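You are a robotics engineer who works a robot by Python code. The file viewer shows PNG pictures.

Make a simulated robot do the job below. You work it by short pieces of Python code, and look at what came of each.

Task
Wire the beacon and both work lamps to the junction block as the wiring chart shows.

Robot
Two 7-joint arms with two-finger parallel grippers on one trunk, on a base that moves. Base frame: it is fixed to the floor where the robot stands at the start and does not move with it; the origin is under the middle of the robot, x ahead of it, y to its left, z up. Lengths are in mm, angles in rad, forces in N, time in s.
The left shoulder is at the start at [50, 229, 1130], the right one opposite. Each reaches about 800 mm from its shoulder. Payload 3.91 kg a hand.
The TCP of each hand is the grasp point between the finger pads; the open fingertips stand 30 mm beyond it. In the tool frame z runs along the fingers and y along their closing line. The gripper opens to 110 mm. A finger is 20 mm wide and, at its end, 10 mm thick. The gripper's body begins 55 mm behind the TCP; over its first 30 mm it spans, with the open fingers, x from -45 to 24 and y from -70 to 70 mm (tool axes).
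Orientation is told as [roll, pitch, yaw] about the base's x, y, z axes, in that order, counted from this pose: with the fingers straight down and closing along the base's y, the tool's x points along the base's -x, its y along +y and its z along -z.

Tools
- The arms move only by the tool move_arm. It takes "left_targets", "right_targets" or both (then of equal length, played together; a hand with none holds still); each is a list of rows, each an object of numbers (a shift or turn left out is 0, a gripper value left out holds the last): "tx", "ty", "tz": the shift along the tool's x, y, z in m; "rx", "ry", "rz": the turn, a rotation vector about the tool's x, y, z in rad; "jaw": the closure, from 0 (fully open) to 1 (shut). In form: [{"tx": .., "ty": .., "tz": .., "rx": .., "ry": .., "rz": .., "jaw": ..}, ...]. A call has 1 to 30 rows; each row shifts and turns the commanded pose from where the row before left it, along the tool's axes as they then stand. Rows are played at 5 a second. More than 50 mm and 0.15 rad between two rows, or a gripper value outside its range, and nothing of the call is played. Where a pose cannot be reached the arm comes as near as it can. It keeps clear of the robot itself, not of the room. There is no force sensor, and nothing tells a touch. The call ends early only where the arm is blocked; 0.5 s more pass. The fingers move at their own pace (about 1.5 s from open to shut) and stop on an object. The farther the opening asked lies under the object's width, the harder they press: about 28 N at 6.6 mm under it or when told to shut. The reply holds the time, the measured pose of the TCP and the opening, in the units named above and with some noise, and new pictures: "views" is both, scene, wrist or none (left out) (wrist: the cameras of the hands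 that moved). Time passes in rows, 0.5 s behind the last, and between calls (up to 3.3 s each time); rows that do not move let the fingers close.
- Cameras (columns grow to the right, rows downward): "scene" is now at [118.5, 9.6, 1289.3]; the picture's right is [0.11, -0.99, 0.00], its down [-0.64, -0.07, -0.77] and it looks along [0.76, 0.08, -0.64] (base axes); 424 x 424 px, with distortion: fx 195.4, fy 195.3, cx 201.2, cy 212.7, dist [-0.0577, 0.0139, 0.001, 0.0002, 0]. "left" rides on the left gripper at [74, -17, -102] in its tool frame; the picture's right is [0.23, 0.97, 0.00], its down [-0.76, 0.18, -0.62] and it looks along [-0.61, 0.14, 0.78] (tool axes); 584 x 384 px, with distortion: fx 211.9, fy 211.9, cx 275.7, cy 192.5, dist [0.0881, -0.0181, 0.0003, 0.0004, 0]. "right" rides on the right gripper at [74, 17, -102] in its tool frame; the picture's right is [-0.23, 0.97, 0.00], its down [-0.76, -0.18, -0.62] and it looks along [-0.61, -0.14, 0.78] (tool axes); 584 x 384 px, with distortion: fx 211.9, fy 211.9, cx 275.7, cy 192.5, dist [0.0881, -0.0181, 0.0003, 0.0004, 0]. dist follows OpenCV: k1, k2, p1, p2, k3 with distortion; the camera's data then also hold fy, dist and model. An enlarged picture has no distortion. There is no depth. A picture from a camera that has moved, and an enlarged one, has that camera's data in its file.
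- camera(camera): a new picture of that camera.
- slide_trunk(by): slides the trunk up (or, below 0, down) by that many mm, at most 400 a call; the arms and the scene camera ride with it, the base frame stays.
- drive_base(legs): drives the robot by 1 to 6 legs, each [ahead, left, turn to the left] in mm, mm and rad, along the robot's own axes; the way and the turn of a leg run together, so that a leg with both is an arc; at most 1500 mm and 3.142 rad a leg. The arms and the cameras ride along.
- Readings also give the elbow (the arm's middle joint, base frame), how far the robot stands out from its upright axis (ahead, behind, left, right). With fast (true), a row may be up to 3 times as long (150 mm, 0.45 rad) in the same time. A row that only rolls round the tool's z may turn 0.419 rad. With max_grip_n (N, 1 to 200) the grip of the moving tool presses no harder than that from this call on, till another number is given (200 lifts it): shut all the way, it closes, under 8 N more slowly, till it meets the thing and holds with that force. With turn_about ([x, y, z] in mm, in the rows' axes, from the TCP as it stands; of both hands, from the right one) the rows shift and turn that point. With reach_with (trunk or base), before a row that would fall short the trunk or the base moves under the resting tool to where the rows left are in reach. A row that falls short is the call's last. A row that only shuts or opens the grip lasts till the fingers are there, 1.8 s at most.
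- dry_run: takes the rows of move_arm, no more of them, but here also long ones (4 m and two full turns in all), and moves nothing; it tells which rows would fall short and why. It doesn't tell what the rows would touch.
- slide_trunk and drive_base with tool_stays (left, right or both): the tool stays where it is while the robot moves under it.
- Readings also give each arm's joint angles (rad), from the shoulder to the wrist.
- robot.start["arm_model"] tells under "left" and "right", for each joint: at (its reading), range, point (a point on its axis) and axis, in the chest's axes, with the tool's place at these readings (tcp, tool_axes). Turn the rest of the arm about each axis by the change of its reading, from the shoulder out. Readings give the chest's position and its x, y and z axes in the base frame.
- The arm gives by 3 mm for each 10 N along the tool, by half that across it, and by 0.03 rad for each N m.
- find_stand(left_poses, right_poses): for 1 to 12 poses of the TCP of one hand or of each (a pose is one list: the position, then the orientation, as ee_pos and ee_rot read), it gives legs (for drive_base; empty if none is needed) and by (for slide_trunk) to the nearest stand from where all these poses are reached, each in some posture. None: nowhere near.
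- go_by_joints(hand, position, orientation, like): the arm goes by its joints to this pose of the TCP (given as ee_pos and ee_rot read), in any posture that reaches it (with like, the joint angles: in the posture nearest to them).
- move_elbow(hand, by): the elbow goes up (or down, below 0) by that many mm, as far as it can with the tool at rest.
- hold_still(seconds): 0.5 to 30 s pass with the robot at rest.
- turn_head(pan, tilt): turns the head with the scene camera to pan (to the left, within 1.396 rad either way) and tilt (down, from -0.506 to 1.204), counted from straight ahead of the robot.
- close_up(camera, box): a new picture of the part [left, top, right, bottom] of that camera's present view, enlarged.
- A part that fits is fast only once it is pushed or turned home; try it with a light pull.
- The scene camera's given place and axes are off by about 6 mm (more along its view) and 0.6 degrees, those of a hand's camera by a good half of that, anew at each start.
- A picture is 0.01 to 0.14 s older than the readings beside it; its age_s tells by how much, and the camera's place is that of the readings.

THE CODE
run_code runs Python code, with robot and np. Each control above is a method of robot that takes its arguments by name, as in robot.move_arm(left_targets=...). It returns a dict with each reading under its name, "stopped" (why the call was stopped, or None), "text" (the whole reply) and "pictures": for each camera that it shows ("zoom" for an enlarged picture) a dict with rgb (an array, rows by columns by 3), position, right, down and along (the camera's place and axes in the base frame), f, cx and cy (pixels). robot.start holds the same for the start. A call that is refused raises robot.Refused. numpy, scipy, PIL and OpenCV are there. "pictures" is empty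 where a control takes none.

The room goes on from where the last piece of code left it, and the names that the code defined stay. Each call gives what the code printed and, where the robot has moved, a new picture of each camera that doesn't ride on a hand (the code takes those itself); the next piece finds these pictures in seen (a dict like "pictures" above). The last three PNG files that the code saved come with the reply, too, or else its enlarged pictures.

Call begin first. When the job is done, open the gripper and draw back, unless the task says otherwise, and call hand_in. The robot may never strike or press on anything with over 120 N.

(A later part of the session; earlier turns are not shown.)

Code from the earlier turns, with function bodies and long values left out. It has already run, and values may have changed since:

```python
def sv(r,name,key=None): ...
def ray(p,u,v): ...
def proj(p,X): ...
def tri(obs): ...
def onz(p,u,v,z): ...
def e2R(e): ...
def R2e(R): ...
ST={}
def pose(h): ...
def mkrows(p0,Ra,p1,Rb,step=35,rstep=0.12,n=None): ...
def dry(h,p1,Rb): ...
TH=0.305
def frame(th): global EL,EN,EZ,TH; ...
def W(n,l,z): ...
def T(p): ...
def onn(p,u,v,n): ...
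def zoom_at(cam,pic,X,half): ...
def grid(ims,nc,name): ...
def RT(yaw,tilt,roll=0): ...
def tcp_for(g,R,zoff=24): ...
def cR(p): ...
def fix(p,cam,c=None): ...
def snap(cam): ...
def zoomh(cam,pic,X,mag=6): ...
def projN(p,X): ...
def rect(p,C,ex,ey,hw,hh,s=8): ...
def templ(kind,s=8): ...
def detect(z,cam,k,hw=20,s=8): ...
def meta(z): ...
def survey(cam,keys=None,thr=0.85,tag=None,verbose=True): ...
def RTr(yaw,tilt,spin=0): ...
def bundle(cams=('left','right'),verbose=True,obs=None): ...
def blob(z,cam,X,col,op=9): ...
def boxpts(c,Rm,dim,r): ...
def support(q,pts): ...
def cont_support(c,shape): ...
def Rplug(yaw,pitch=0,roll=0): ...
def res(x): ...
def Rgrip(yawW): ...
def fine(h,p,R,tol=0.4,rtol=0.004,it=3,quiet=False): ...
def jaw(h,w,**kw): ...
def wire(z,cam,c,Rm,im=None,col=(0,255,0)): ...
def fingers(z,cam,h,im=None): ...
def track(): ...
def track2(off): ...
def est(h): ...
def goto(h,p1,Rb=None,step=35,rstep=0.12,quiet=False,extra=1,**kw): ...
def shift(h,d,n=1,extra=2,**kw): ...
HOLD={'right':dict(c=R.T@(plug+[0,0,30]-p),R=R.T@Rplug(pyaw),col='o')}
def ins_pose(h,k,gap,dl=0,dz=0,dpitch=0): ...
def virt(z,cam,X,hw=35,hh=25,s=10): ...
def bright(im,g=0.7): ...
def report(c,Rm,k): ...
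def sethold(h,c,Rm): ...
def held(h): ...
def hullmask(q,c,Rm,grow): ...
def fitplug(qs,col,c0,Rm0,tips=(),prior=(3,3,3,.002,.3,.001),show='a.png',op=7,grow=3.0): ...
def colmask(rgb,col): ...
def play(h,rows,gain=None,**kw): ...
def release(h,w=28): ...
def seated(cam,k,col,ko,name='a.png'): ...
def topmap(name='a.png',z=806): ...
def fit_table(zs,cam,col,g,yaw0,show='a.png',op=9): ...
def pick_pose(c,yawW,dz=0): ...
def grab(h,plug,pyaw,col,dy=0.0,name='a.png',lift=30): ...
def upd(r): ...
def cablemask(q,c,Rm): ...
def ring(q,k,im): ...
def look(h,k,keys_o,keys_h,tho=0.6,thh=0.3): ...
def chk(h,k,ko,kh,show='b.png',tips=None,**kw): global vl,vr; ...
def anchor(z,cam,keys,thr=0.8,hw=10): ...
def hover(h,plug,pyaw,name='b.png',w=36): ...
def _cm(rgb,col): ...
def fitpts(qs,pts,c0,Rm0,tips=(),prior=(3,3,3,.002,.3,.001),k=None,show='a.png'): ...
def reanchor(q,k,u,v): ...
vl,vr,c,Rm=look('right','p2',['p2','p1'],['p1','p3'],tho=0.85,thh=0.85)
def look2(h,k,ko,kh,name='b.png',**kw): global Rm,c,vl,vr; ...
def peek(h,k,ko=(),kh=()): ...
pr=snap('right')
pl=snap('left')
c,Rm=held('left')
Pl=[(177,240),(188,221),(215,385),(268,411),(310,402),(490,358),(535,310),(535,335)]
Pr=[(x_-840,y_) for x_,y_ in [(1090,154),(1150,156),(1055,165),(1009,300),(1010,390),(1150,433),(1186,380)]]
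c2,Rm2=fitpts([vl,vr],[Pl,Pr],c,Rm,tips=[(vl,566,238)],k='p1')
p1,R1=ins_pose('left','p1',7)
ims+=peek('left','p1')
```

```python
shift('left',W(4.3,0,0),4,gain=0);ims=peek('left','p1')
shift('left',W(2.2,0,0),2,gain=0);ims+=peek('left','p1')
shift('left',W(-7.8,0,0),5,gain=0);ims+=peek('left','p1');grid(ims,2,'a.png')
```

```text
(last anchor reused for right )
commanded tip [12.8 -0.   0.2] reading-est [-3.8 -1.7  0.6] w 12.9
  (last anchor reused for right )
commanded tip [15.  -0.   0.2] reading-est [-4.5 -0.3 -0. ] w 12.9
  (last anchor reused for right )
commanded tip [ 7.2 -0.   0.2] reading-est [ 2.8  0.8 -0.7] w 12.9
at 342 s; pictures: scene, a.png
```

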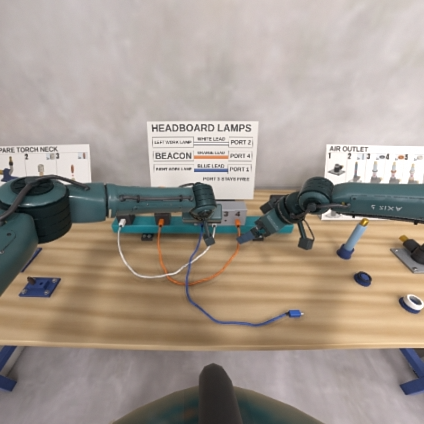

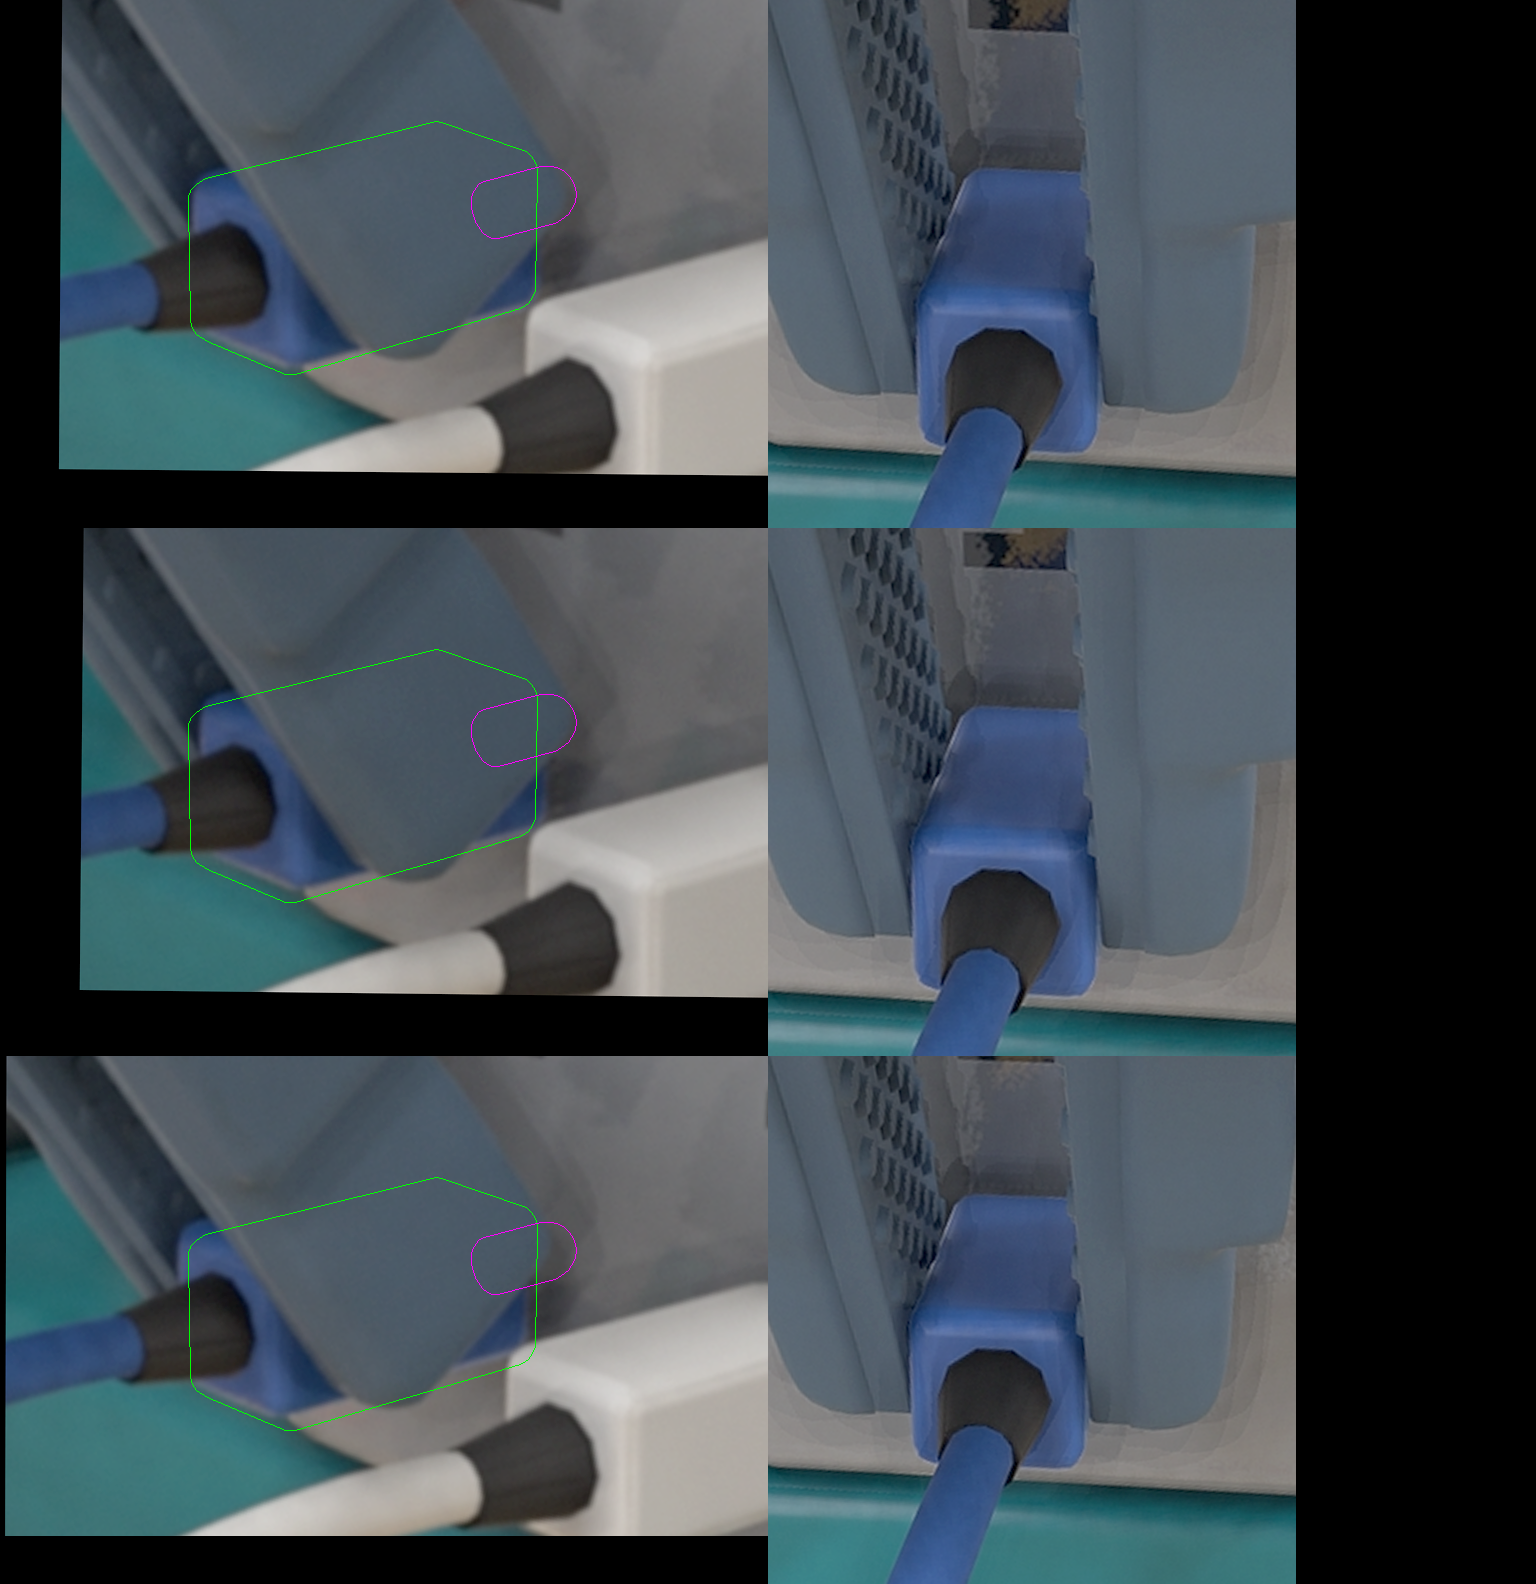

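```python
shift('left',W(2.3,0,0),1,gain=0)
release('left',w=25)
grid(seated('right','p1','b',[]),2,'a.png')
goto('right',W(665,-410,1000),RT(35,35))
goto('left',W(600,100,1030),RT(0,25))
goto('right',W(560,-520,1040),RT(0,20))
s=topmap('b.png')
```

```text
left width 25.0
left at [ 741.6 -182.7  970. ] err [-1.9  0.6 -0.1] rot [-0.14 -0.03 -0.1 ] w 25.0
  (last anchor reused for right )
right at [ 665.5 -408.4  998.2] err [ 0.5  1.6 -1.8] rot [-0.34  0.24  0.17] w 109.6
left at [ 601.1   99.  1030.1] err [ 1.1 -1.   0.1] rot [-0.26 -0.04  0.03] w 25.0
right at [ 560.2 -520.2 1042.3] err [ 0.2 -0.2  2.3] rot [ 0.05 -0.05 -0.17] w 109.6
at 351 s; pictures: scene, a.png, b.png
```

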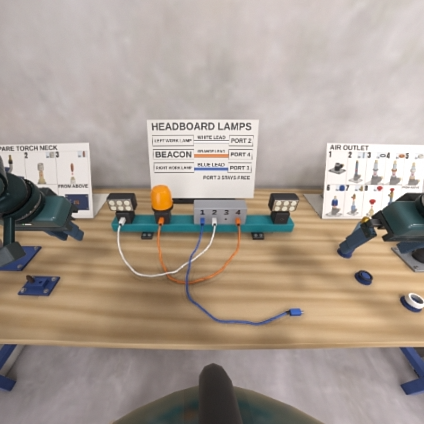

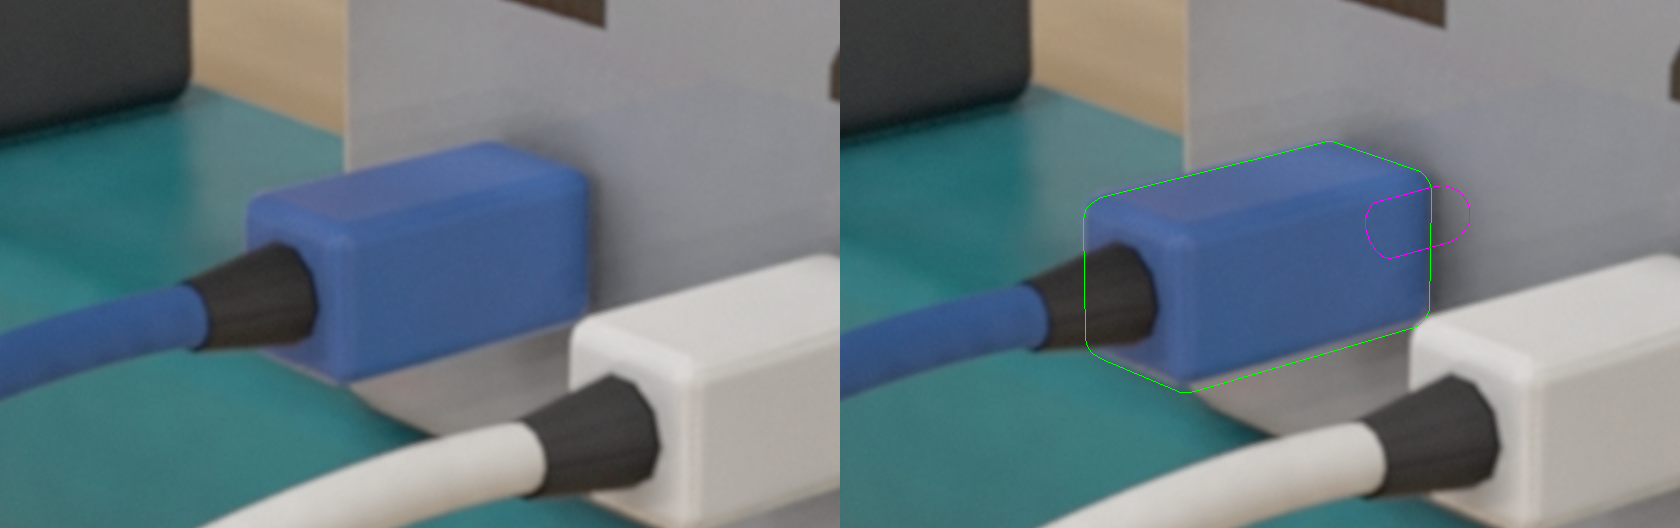

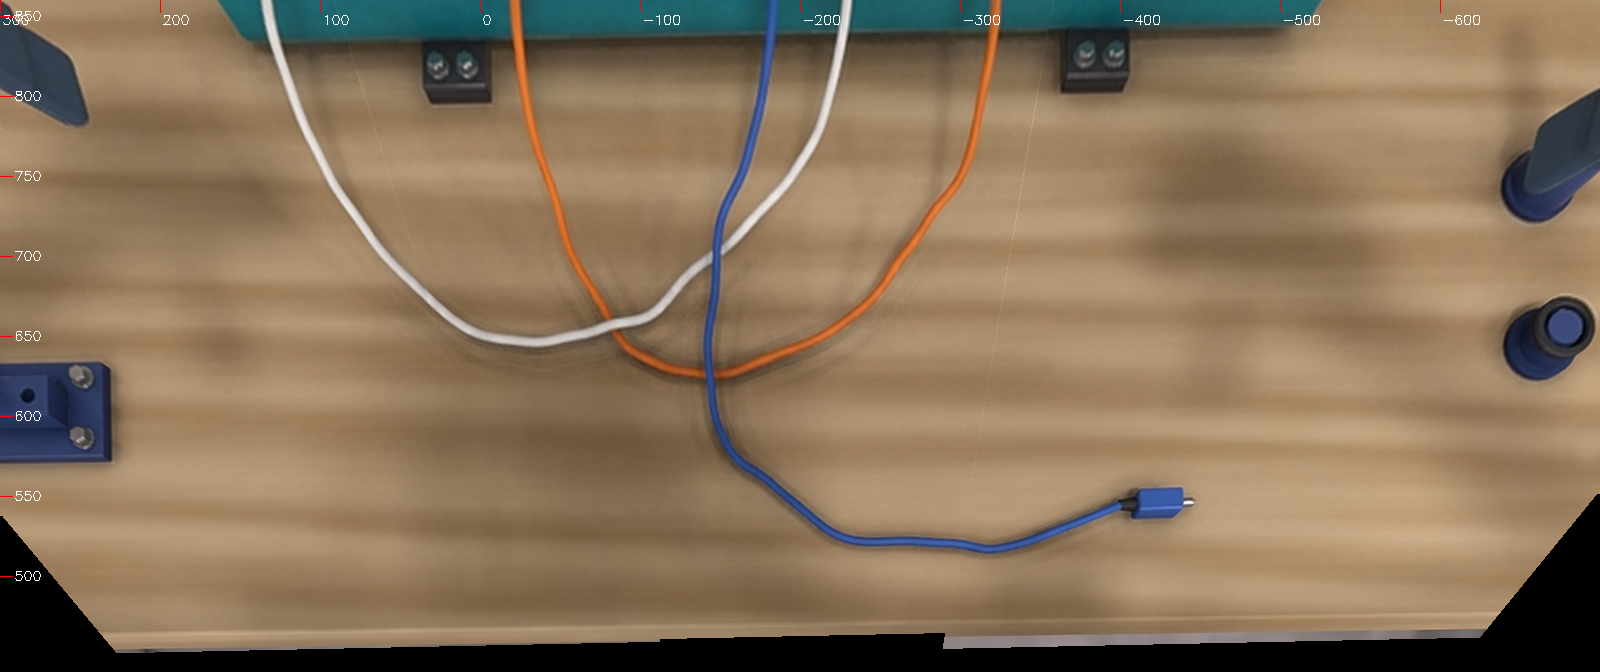

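```python
g=W(546,-420,807)
jaw('right',60)
goto('right',g+W(-10,0,105),RT(0,10),extra=3)
pl=snap('right');za=zoomh('right',pl,g,4)
plug,pyaw=fit_table([za],'right','b',g,TH+np.radians(-88),op=15,show='a.png')
for dz in (70,0):
    p,R=pick_pose(plug,pyaw,dz);d=dry('right',p,R)
if 'every row' in d['text']:
    hover('right',plug,pyaw)
    print(ST['right_joint angles'],T(ST['right_elbow']))
    p,R=pick_pose(plug,pyaw,0);dry('right',p,R)
```

```text
right width 59.4
right at [ 537.5 -421.8  909. ] err [ 1.5 -1.8 -3. ] rot [-0.06 -0.08 -0.09] w 59.4
plug [ 547.556 -420.048  807.   ] yaw -89.4 rms 0.51
every row is in reach
every row is in reach
right width 35.4
every row is in reach
right at [ 545.3 -402.8  904.2] err [-2.1  0.8  2.6] rot [-0.01 -0.    0.01] w 35.4
right at [ 546.7 -401.8  850.4] err [-0.6  1.7 -1.2] rot [0.16 0.1  0.17] w 35.4
right at [ 546.7 -404.5  850.7] err [-0.7 -1.  -0.9] rot [0.16 0.1  0.17] w 35.4
[1.662, 0.534, -2.115, 2.042, -1.758, 1.702, -0.033] [ 520.689 -559.427 1148.2  ]
every row is in reach
at 360 s; pictures: scene, a.png, b.png
```

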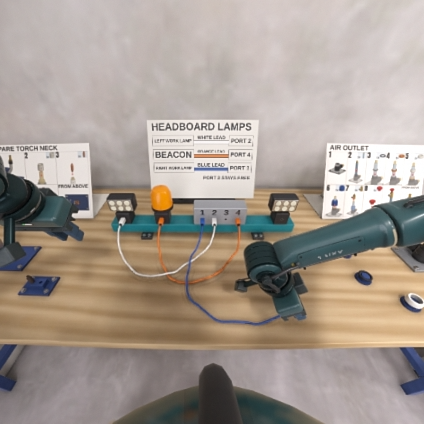

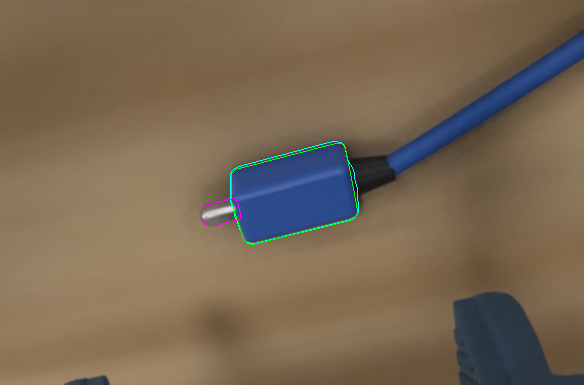

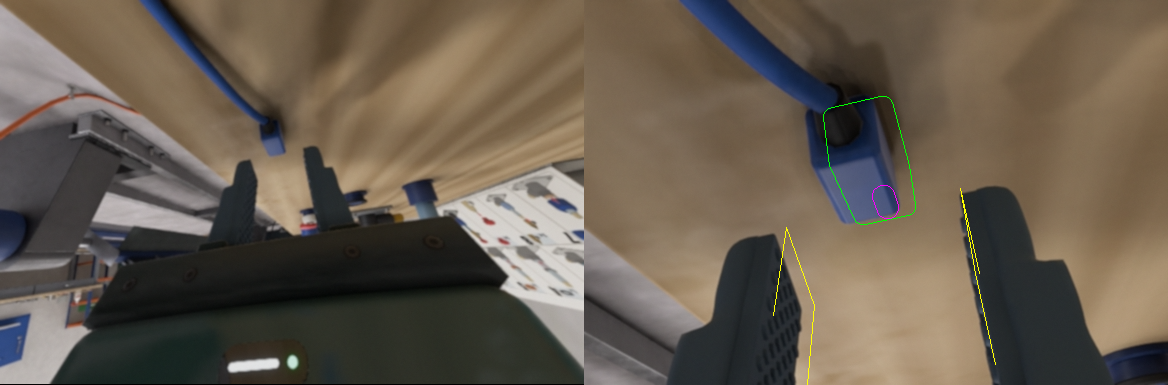

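```python
grab('right',plug,pyaw,'b',dy=-2.0,lift=30)
goto('right',W(590,-410,920),RT(-70,35),step=10)
goto('right',W(670,-440,940),RT(-35,35),step=10,rstep=0.06)
p1,R1=ins_pose('right','RL',60,dz=30)
goto('right',p1,R1,step=10,rstep=0.06)
p1,R1=ins_pose('right','RL',45,dz=0)
goto('right',p1,R1,step=10)
p1,R1=ins_pose('right','RL',25)
goto('right',p1,R1,step=8)
s=topmap('b.png')
dry('left',W(660,-200,1000),RT(-55,35))
dry('left',W(728,-305,930),RT(-58,35))
```

```text
right at [ 544.6 -404.   832. ] err [-0.8 -0.5  0.4] rot [0.16 0.1  0.17] w 35.4
right width 21.6
right width 13.0
right at [ 545.6 -404.7  862. ] err [ 0.4 -1.   0.3] rot [0.12 0.07 0.13] w 13.0
right at [ 590.4 -410.2  919.8] err [ 0.4 -0.2 -0.2] rot [-0.38  0.01 -0.31] w 13.0
right at [ 669.4 -438.2  939.7] err [-0.6  1.8 -0.3] rot [-0.04  0.02 -0.29] w 13.0
right at [ 735.7 -459.8  928.5] err [ 0.  -1.8 -0.6] rot [ 0.07 -0.34  0.31] w 13.0
right at [ 750.2 -456.5  900.9] err [-0.5  1.5  1.8] rot [ 0.21  0.29 -0.17] w 13.0
right at [ 770.8 -456.3  900. ] err [0.1 1.7 0.9] rot [ 0.26 -0.28 -0.07] w 13.0
every row is in reach
every row is in reach
at 375 s; pictures: scene, a.png, b.png
```

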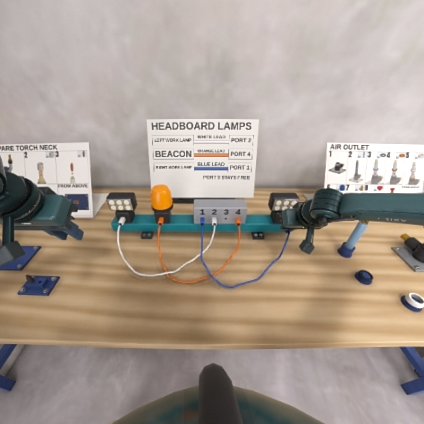

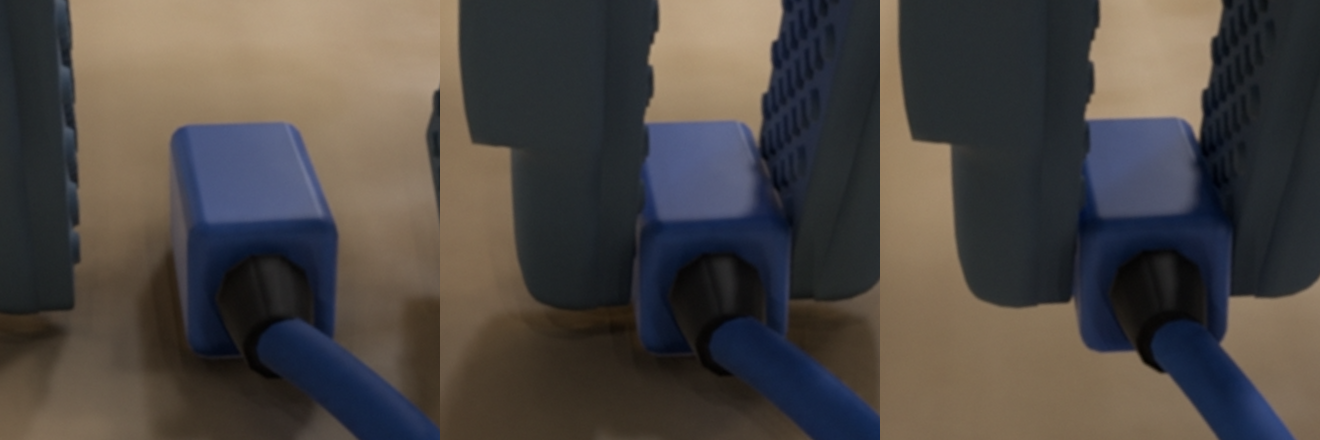

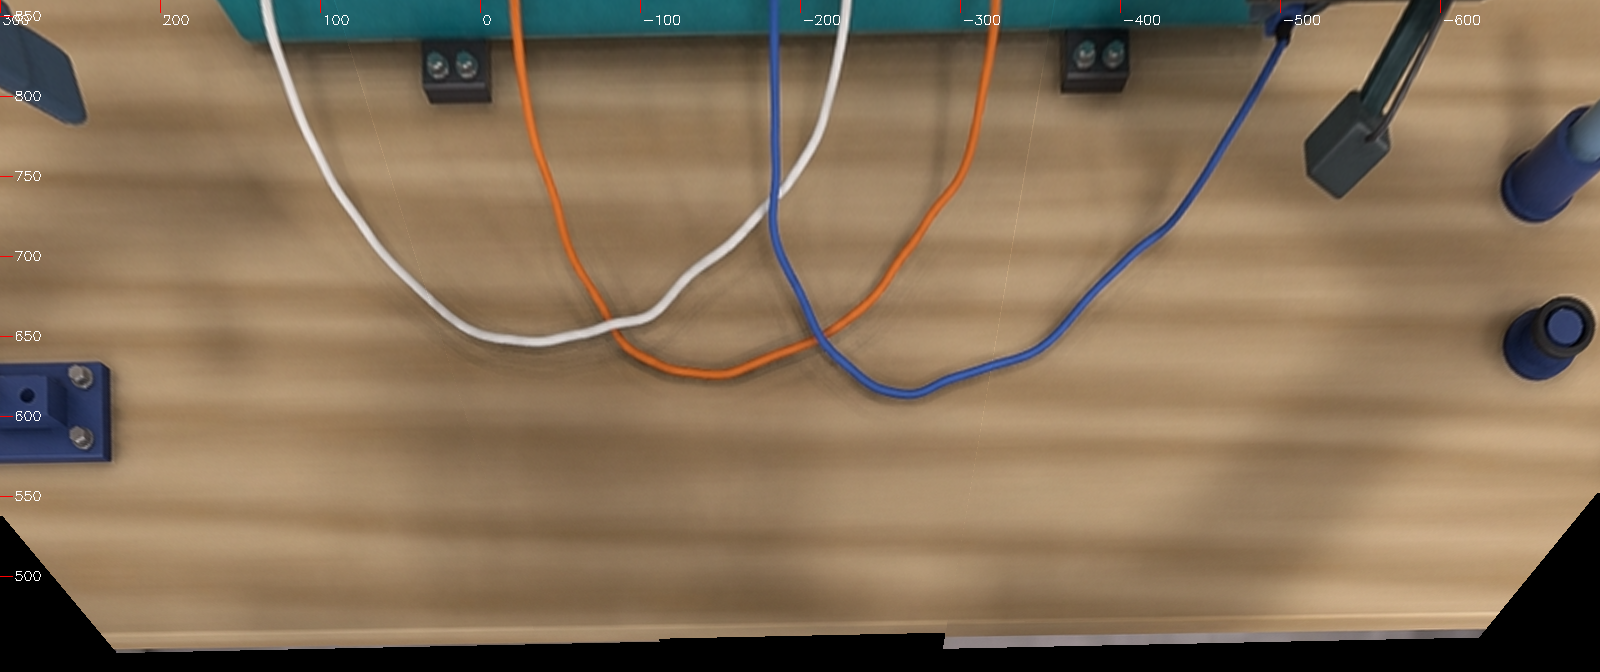

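```python
jaw('left',110)
goto('left',W(660,-200,1010),RT(-55,35))
goto('left',W(728,-305,930),RT(-58,35),step=20,extra=3)
pr=snap('right');pl=snap('left');grid([pl,pr],2,'a.png')
c2,Rm2,e=chk('right','RL',['RL'],['RL'],thh=0.4)
```

```text
left width 110.1
left at [ 660.1 -196.4 1011.8] err [0.1 3.6 1.8] rot [0.25 0.23 0.06] w 110.1
left at [ 729.  -306.1  928.8] err [ 1.  -1.1 -1.2] rot [0.04 0.03 0.28] w 110.1
  anchor left RL 0.88 [0.   1.12 1.37]
  anchor right RL 0.74 [-0.   -0.09 -0.54]
tip-socket (n,l,z) [-26.83   0.7   -0.54] yaw -0.0 pitch-up -0.5 roll 0.1
commanded tip [-24.94   0.59   0.35] reading-est [-0.3  0.6 -0. ] w 13.0
at 381 s; pictures: scene, a.png, b.png
```

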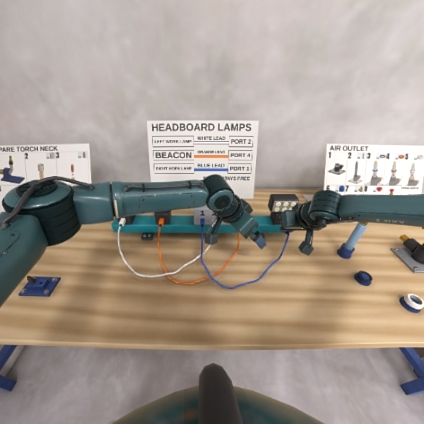

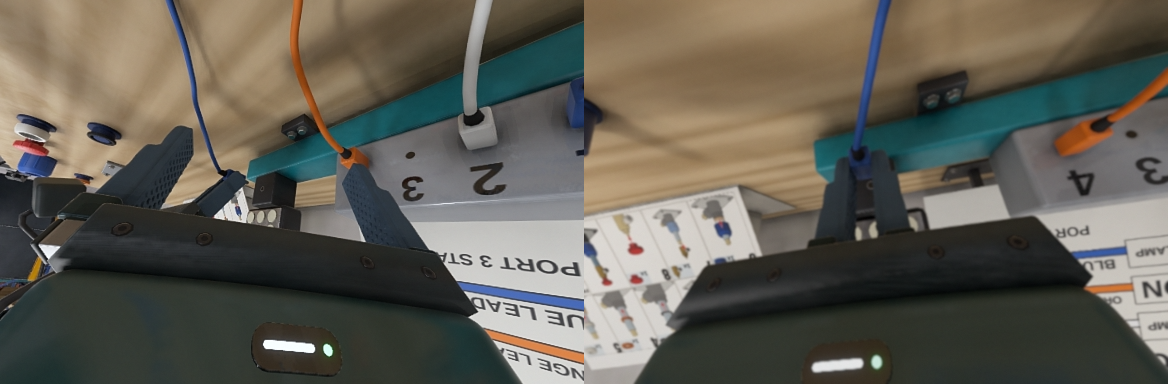

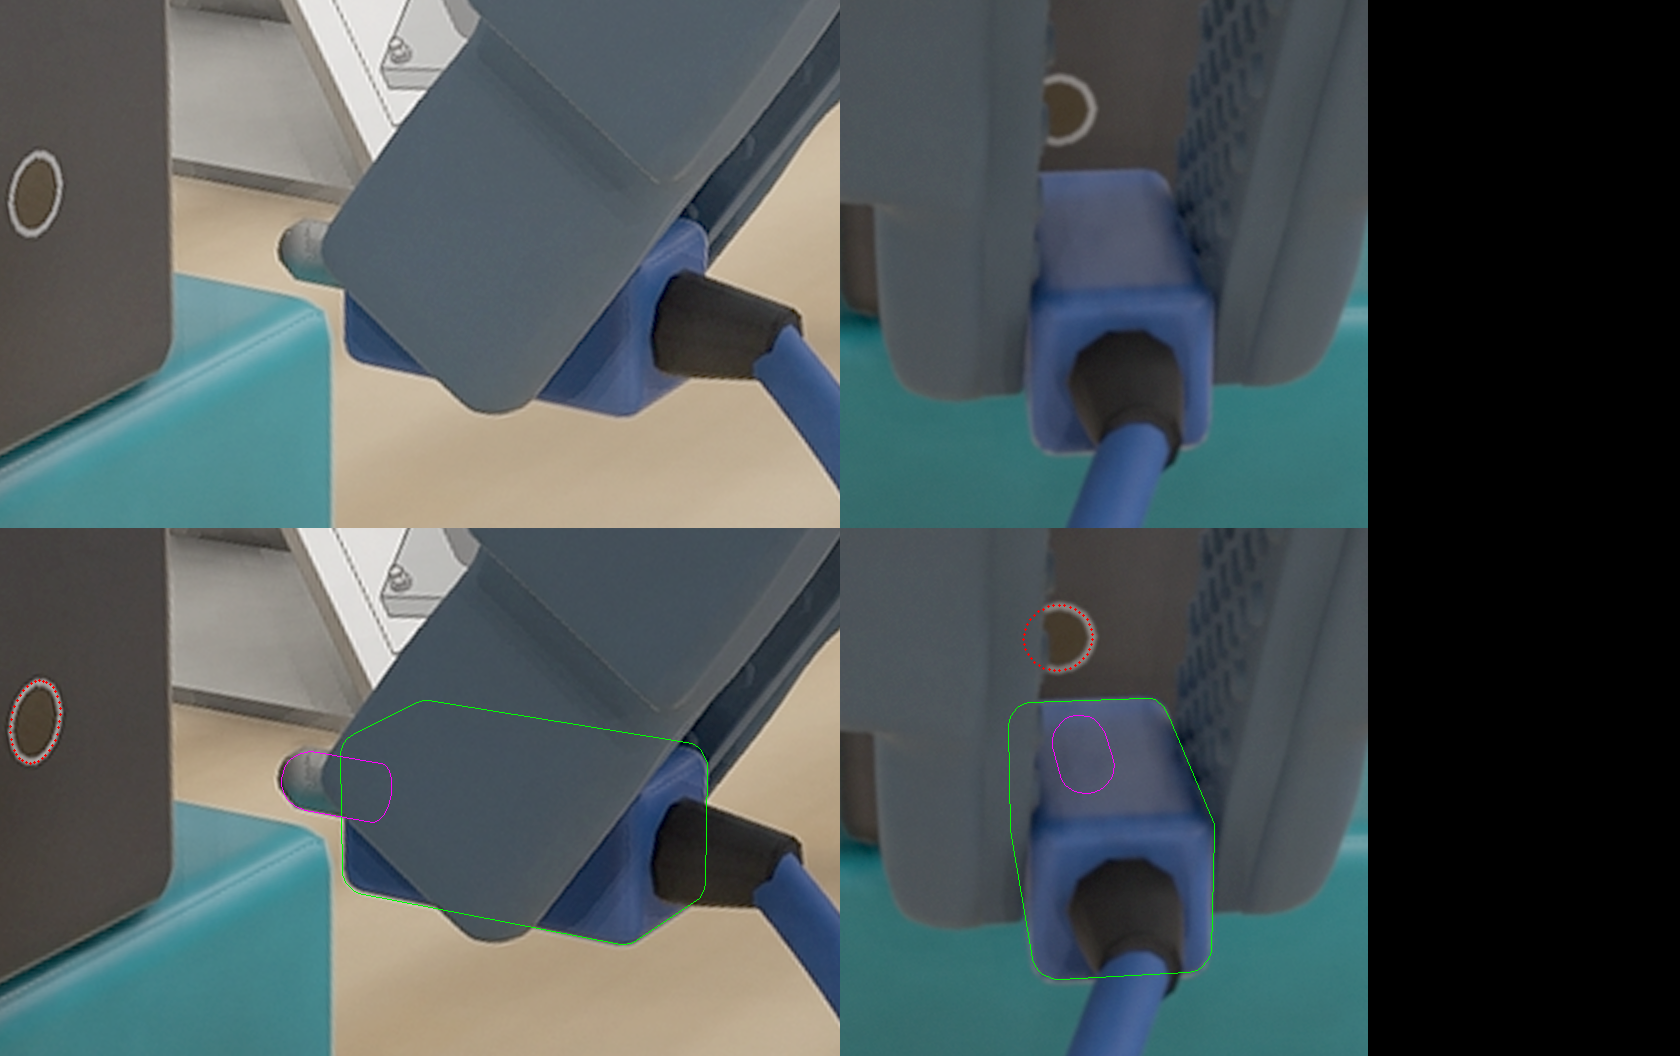

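```python
c2,Rm2=fitplug([vl,vr],'b',c2,Rm2,tips=[(vl,308,250)],show=None);report(c2,Rm2,'RL')
sethold('right',c2,Rm2)
p1,R1=ins_pose('right','RL',8);goto('right',p1,R1,step=4,rstep=0.02,extra=3,gain=0)
look2('right','RL',['RL'],['RL'],tho=0.75,thh=0.35)
c2,Rm2=fitplug([vl,vr],'b',c,Rm,show=None);report(c2,Rm2,'RL')
```

```text
tip-socket (n,l,z) [-26.71   0.7   -0.32] yaw -0.0 pitch-up -0.0 roll 0.1
hold [ 2.536 -0.588 29.131] 54.9
right at [ 789.4 -457.3  898.6] err [-0.1  0.8 -1.1] rot [-0.21 -0.24 -0.05] w 13.0
  anchor left RL 0.85 [-0.    1.05  1.33]
  anchor right RL 0.36 [ 0.   -0.33  0.4 ]
tip-socket (n,l,z) [-8.39  0.47 -0.08] yaw -0.0 pitch-up 0.3 roll -0.0
at 383 s; pictures: scene, b.png
```

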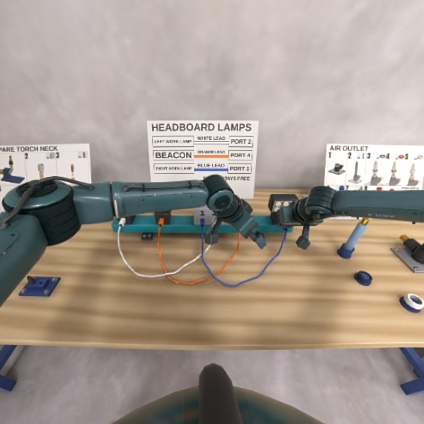

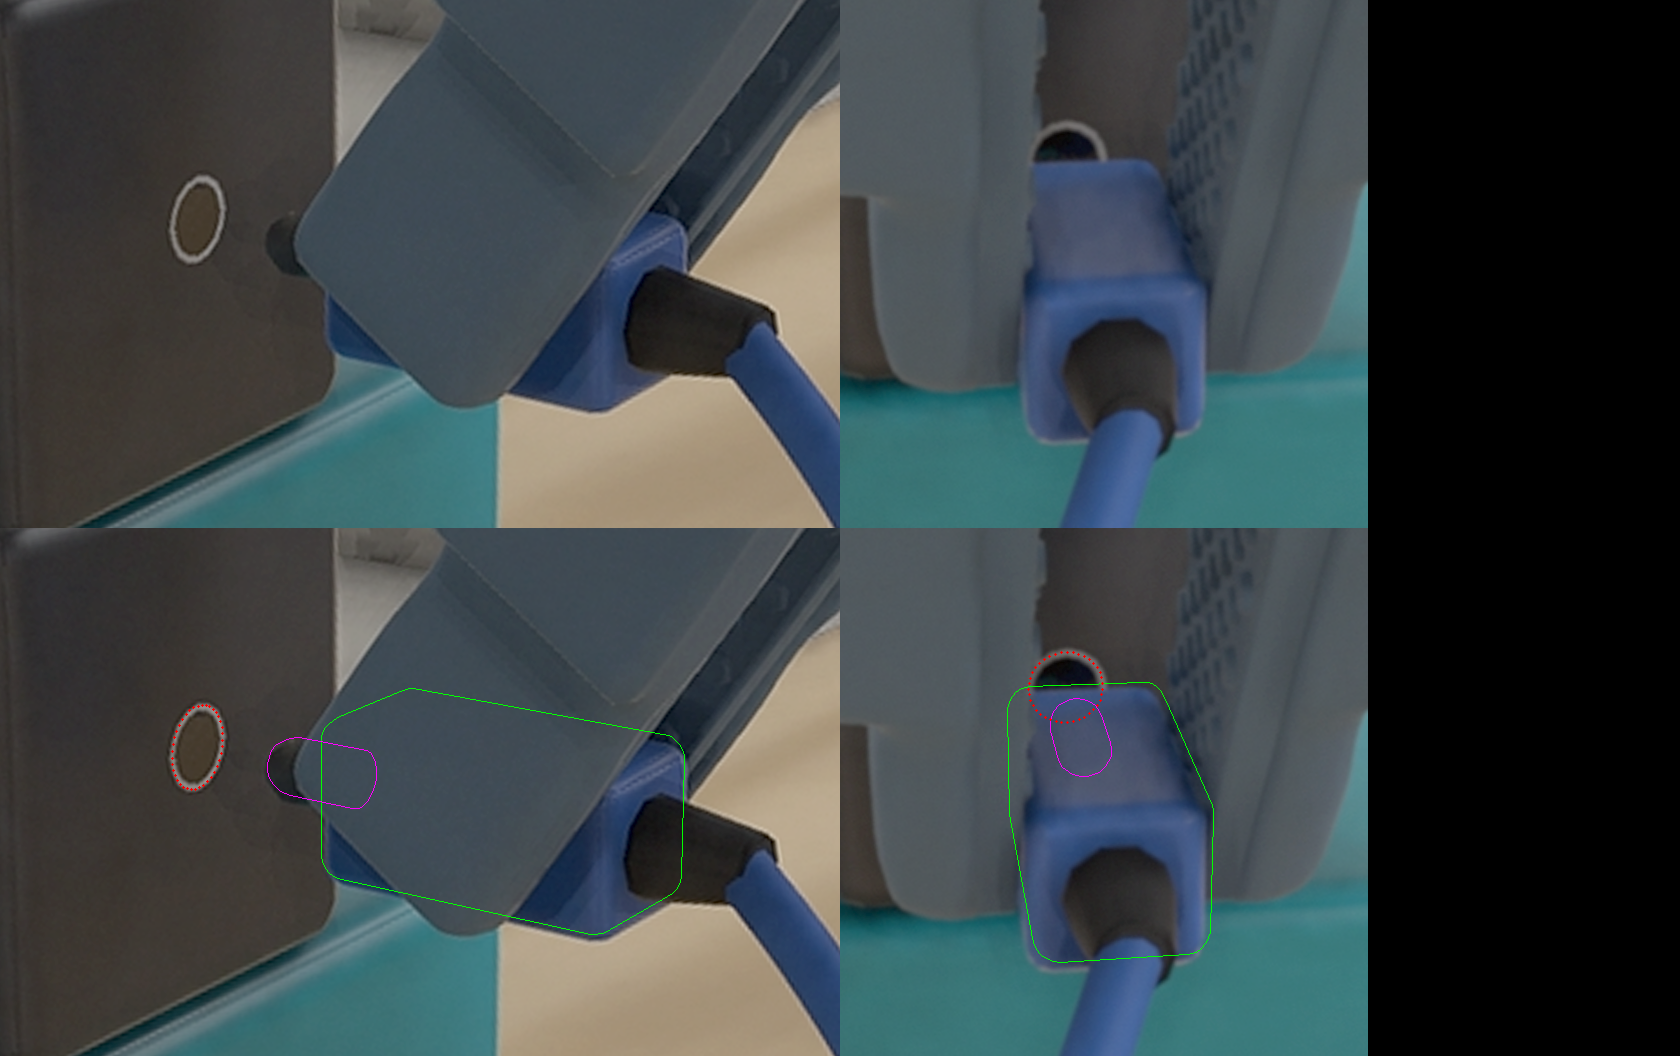

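```python
HOLD['right']['c']=HOLD['right']['c']+est('right')[1].T@W(-0.3,0.7,-0.3)
shift('right',W(4,-0.7,0.3),2,gain=0)
look2('right','RL',['RL'],['RL'],tho=0.7,thh=0.2)
```

```text
anchor left RL 0.85 [-0.    0.95  1.35]
  anchor right RL 0.19 [-0.   -0.52  1.09]
at 384 s; pictures: scene, b.png
```

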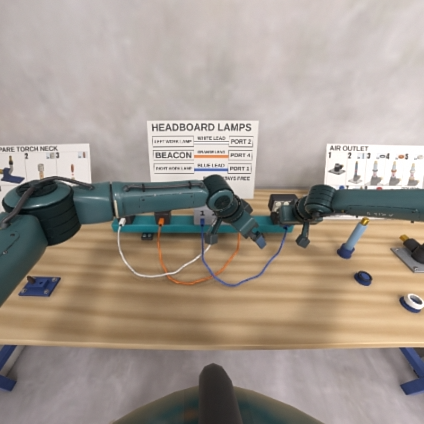

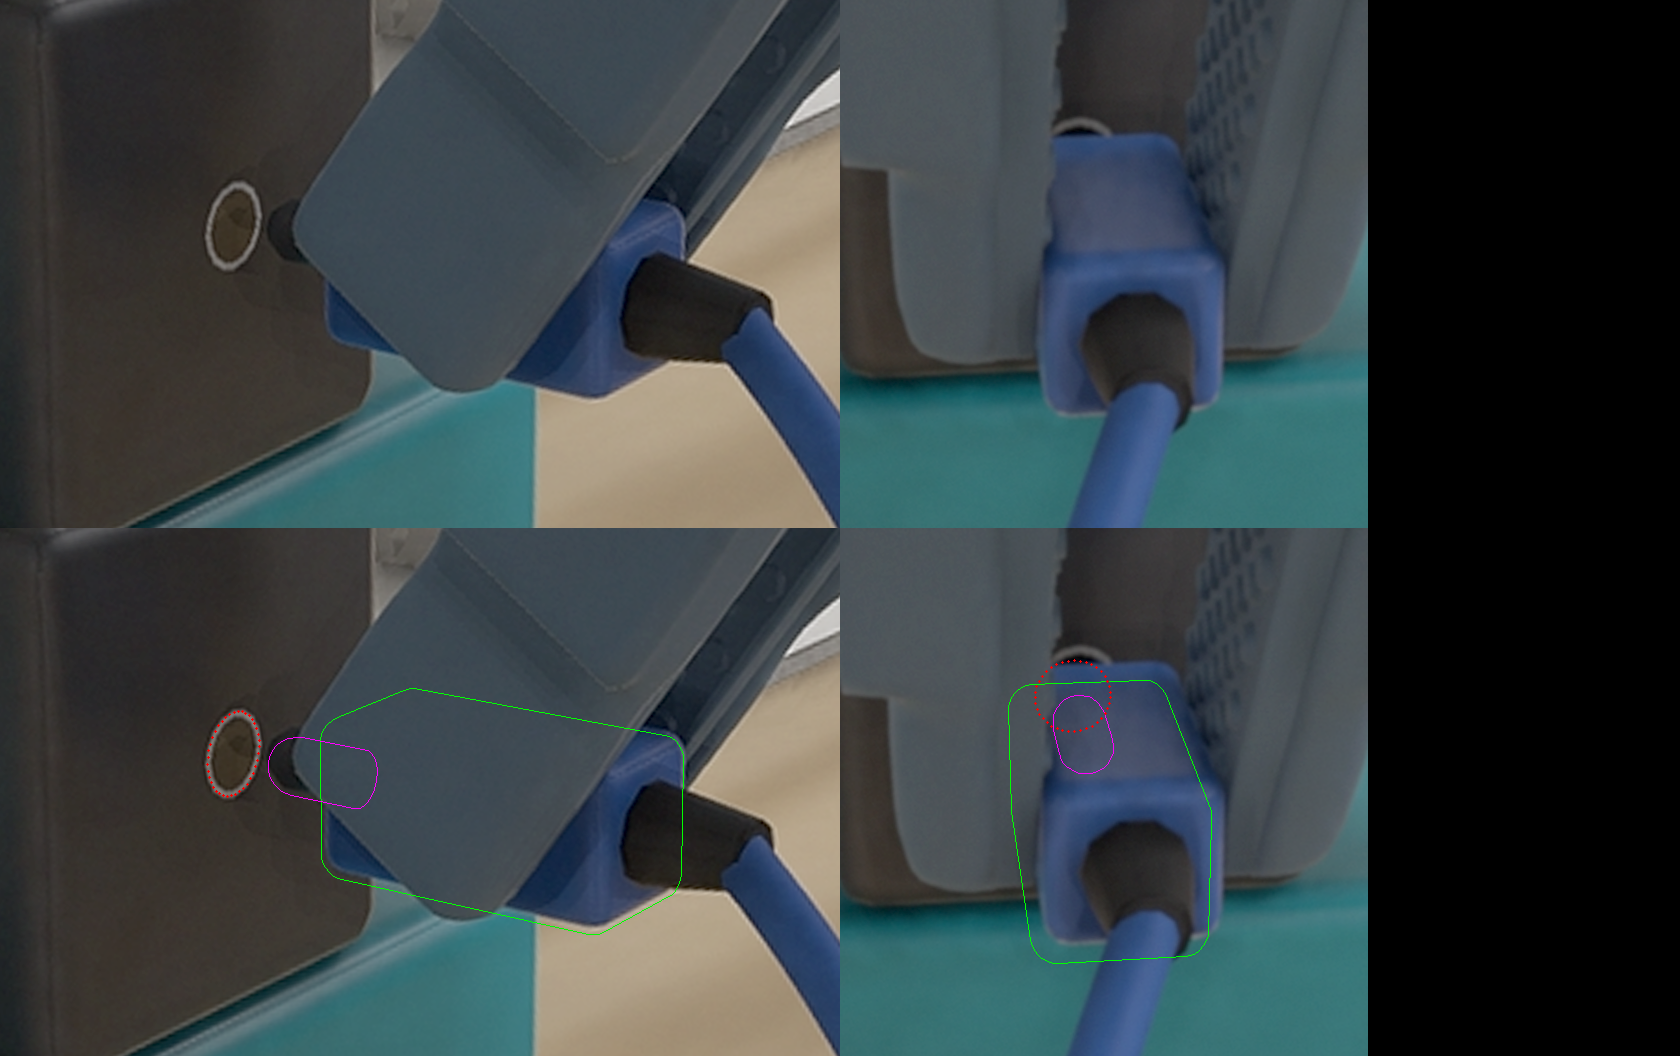

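```python
shift('right',W(1.5,0.3,-0.45),1,gain=0)
look2('right','RL',['RL'],['RL'],tho=0.6,thh=0.9)
shift('right',W(6.5,0,0),5,gain=0);ims=peek('right','RL')
shift('right',W(5,0,0),4,gain=0);ims+=peek('right','RL');grid(ims,2,'a.png')
```

```text
anchor left RL 0.69 [-0.    0.9   1.31]
  anchor right RL 0.16 [-0.   -0.67 -0.35]
  (last anchor reused for left )
commanded tip [ 3.7   0.3  -0.45] reading-est [-0.8 -0.  -0.5] w 13.0
  (last anchor reused for left )
commanded tip [ 8.7   0.3  -0.45] reading-est [-3.4 -0.3  0.1] w 13.0
at 387 s; pictures: scene, b.png, a.png
```

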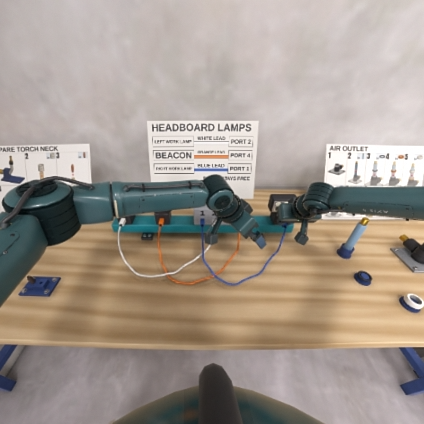

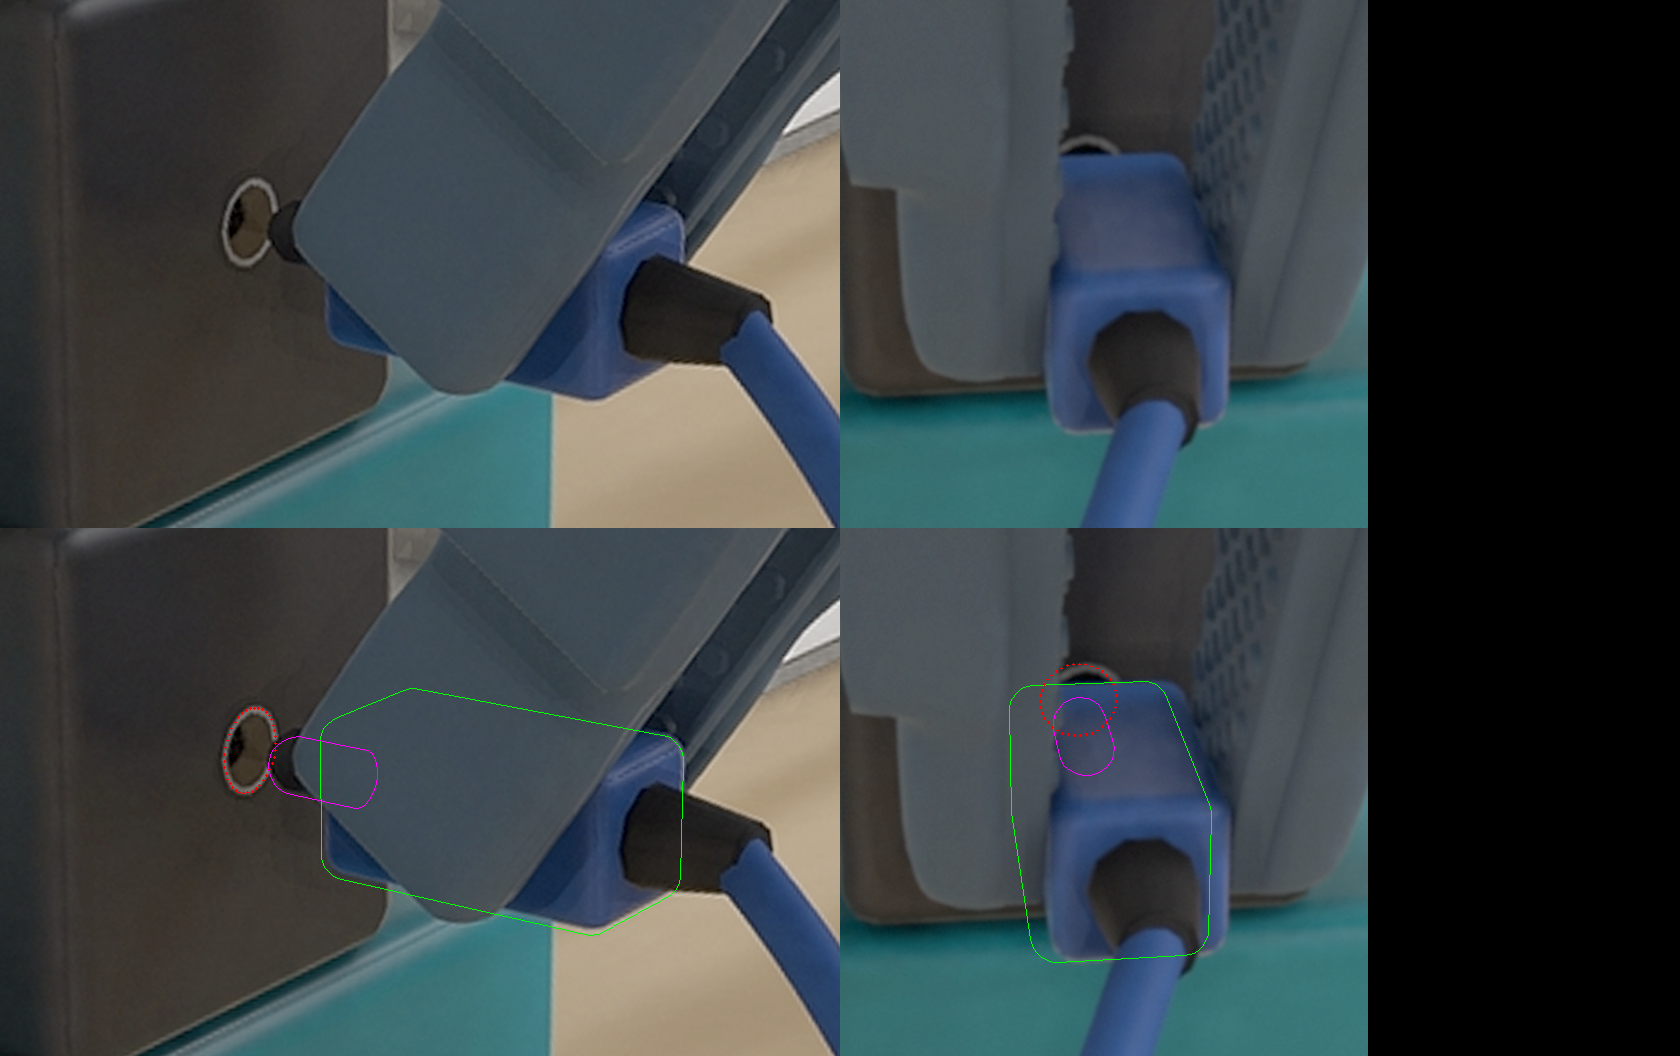

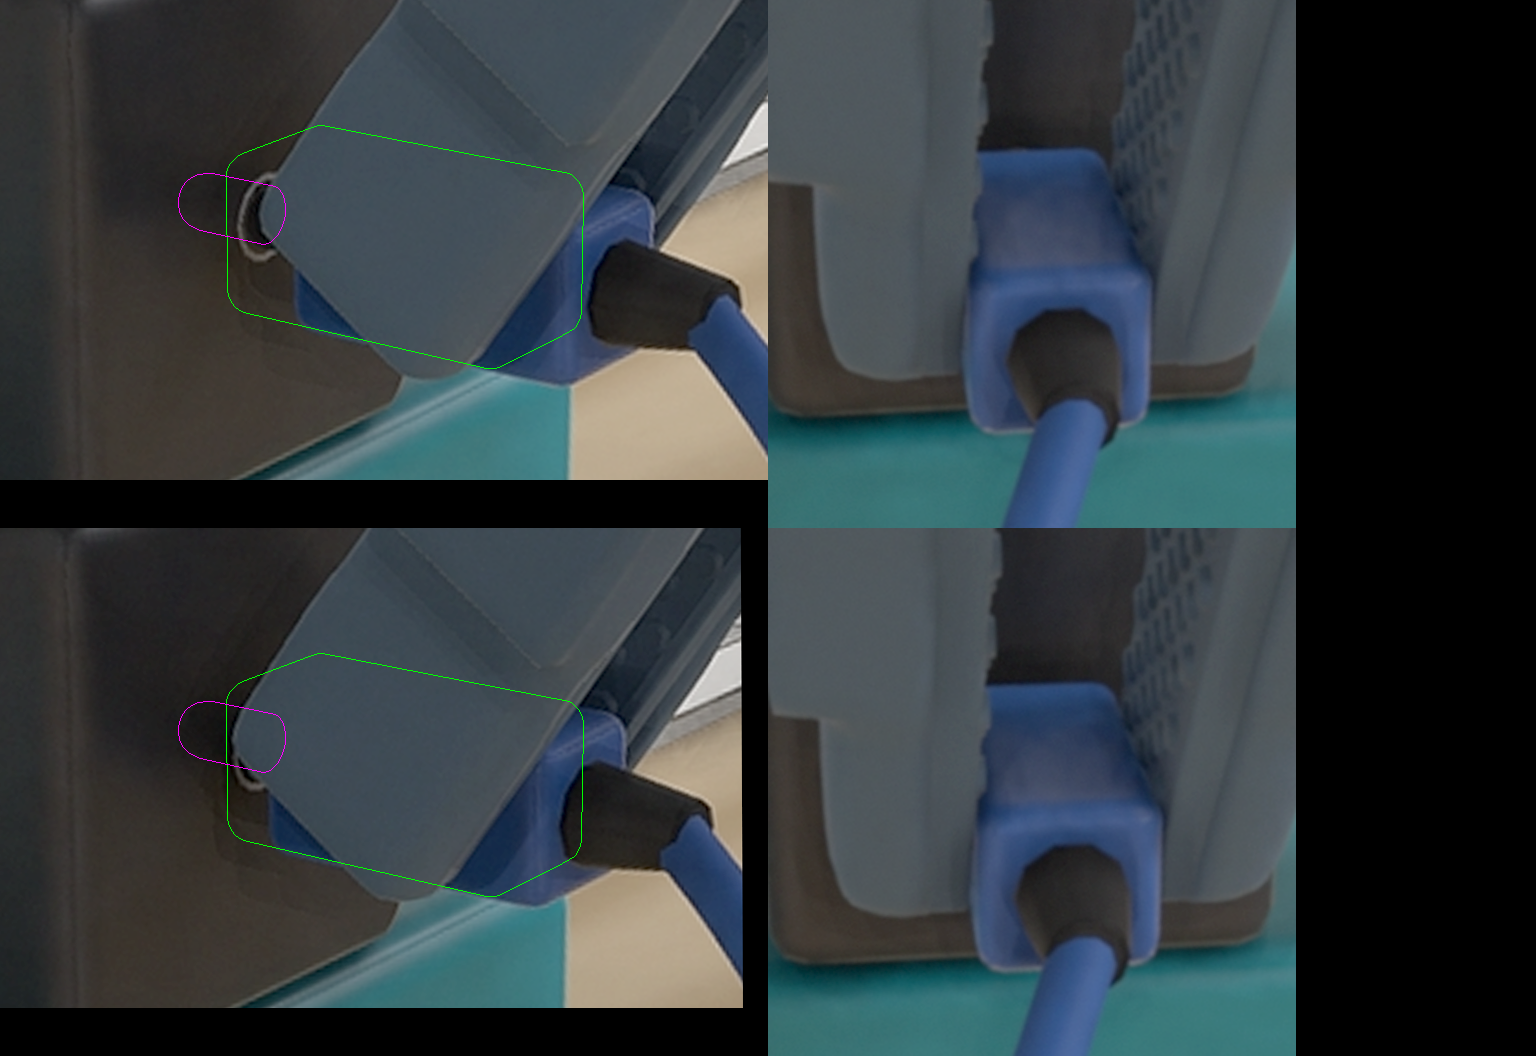

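```python
shift('right',W(4.2,0,0),4,gain=0);ims=peek('right','RL')
shift('right',W(2.2,0,0),2,gain=0);ims+=peek('right','RL')
shift('right',W(-7.8,0,0),5,gain=0);ims+=peek('right','RL');grid(ims,2,'a.png')
```

```text
(last anchor reused for left )
commanded tip [12.9   0.3  -0.45] reading-est [-3.3  0.6  0.4] w 13.0
commanded tip [15.1   0.3  -0.45] reading-est [-4.9 -0.1  0.4] w 13.0
  (last anchor reused for left )
commanded tip [ 7.3   0.3  -0.45] reading-est [ 2.6 -0.2  0. ] w 13.0
at 391 s; pictures: scene, a.png
```

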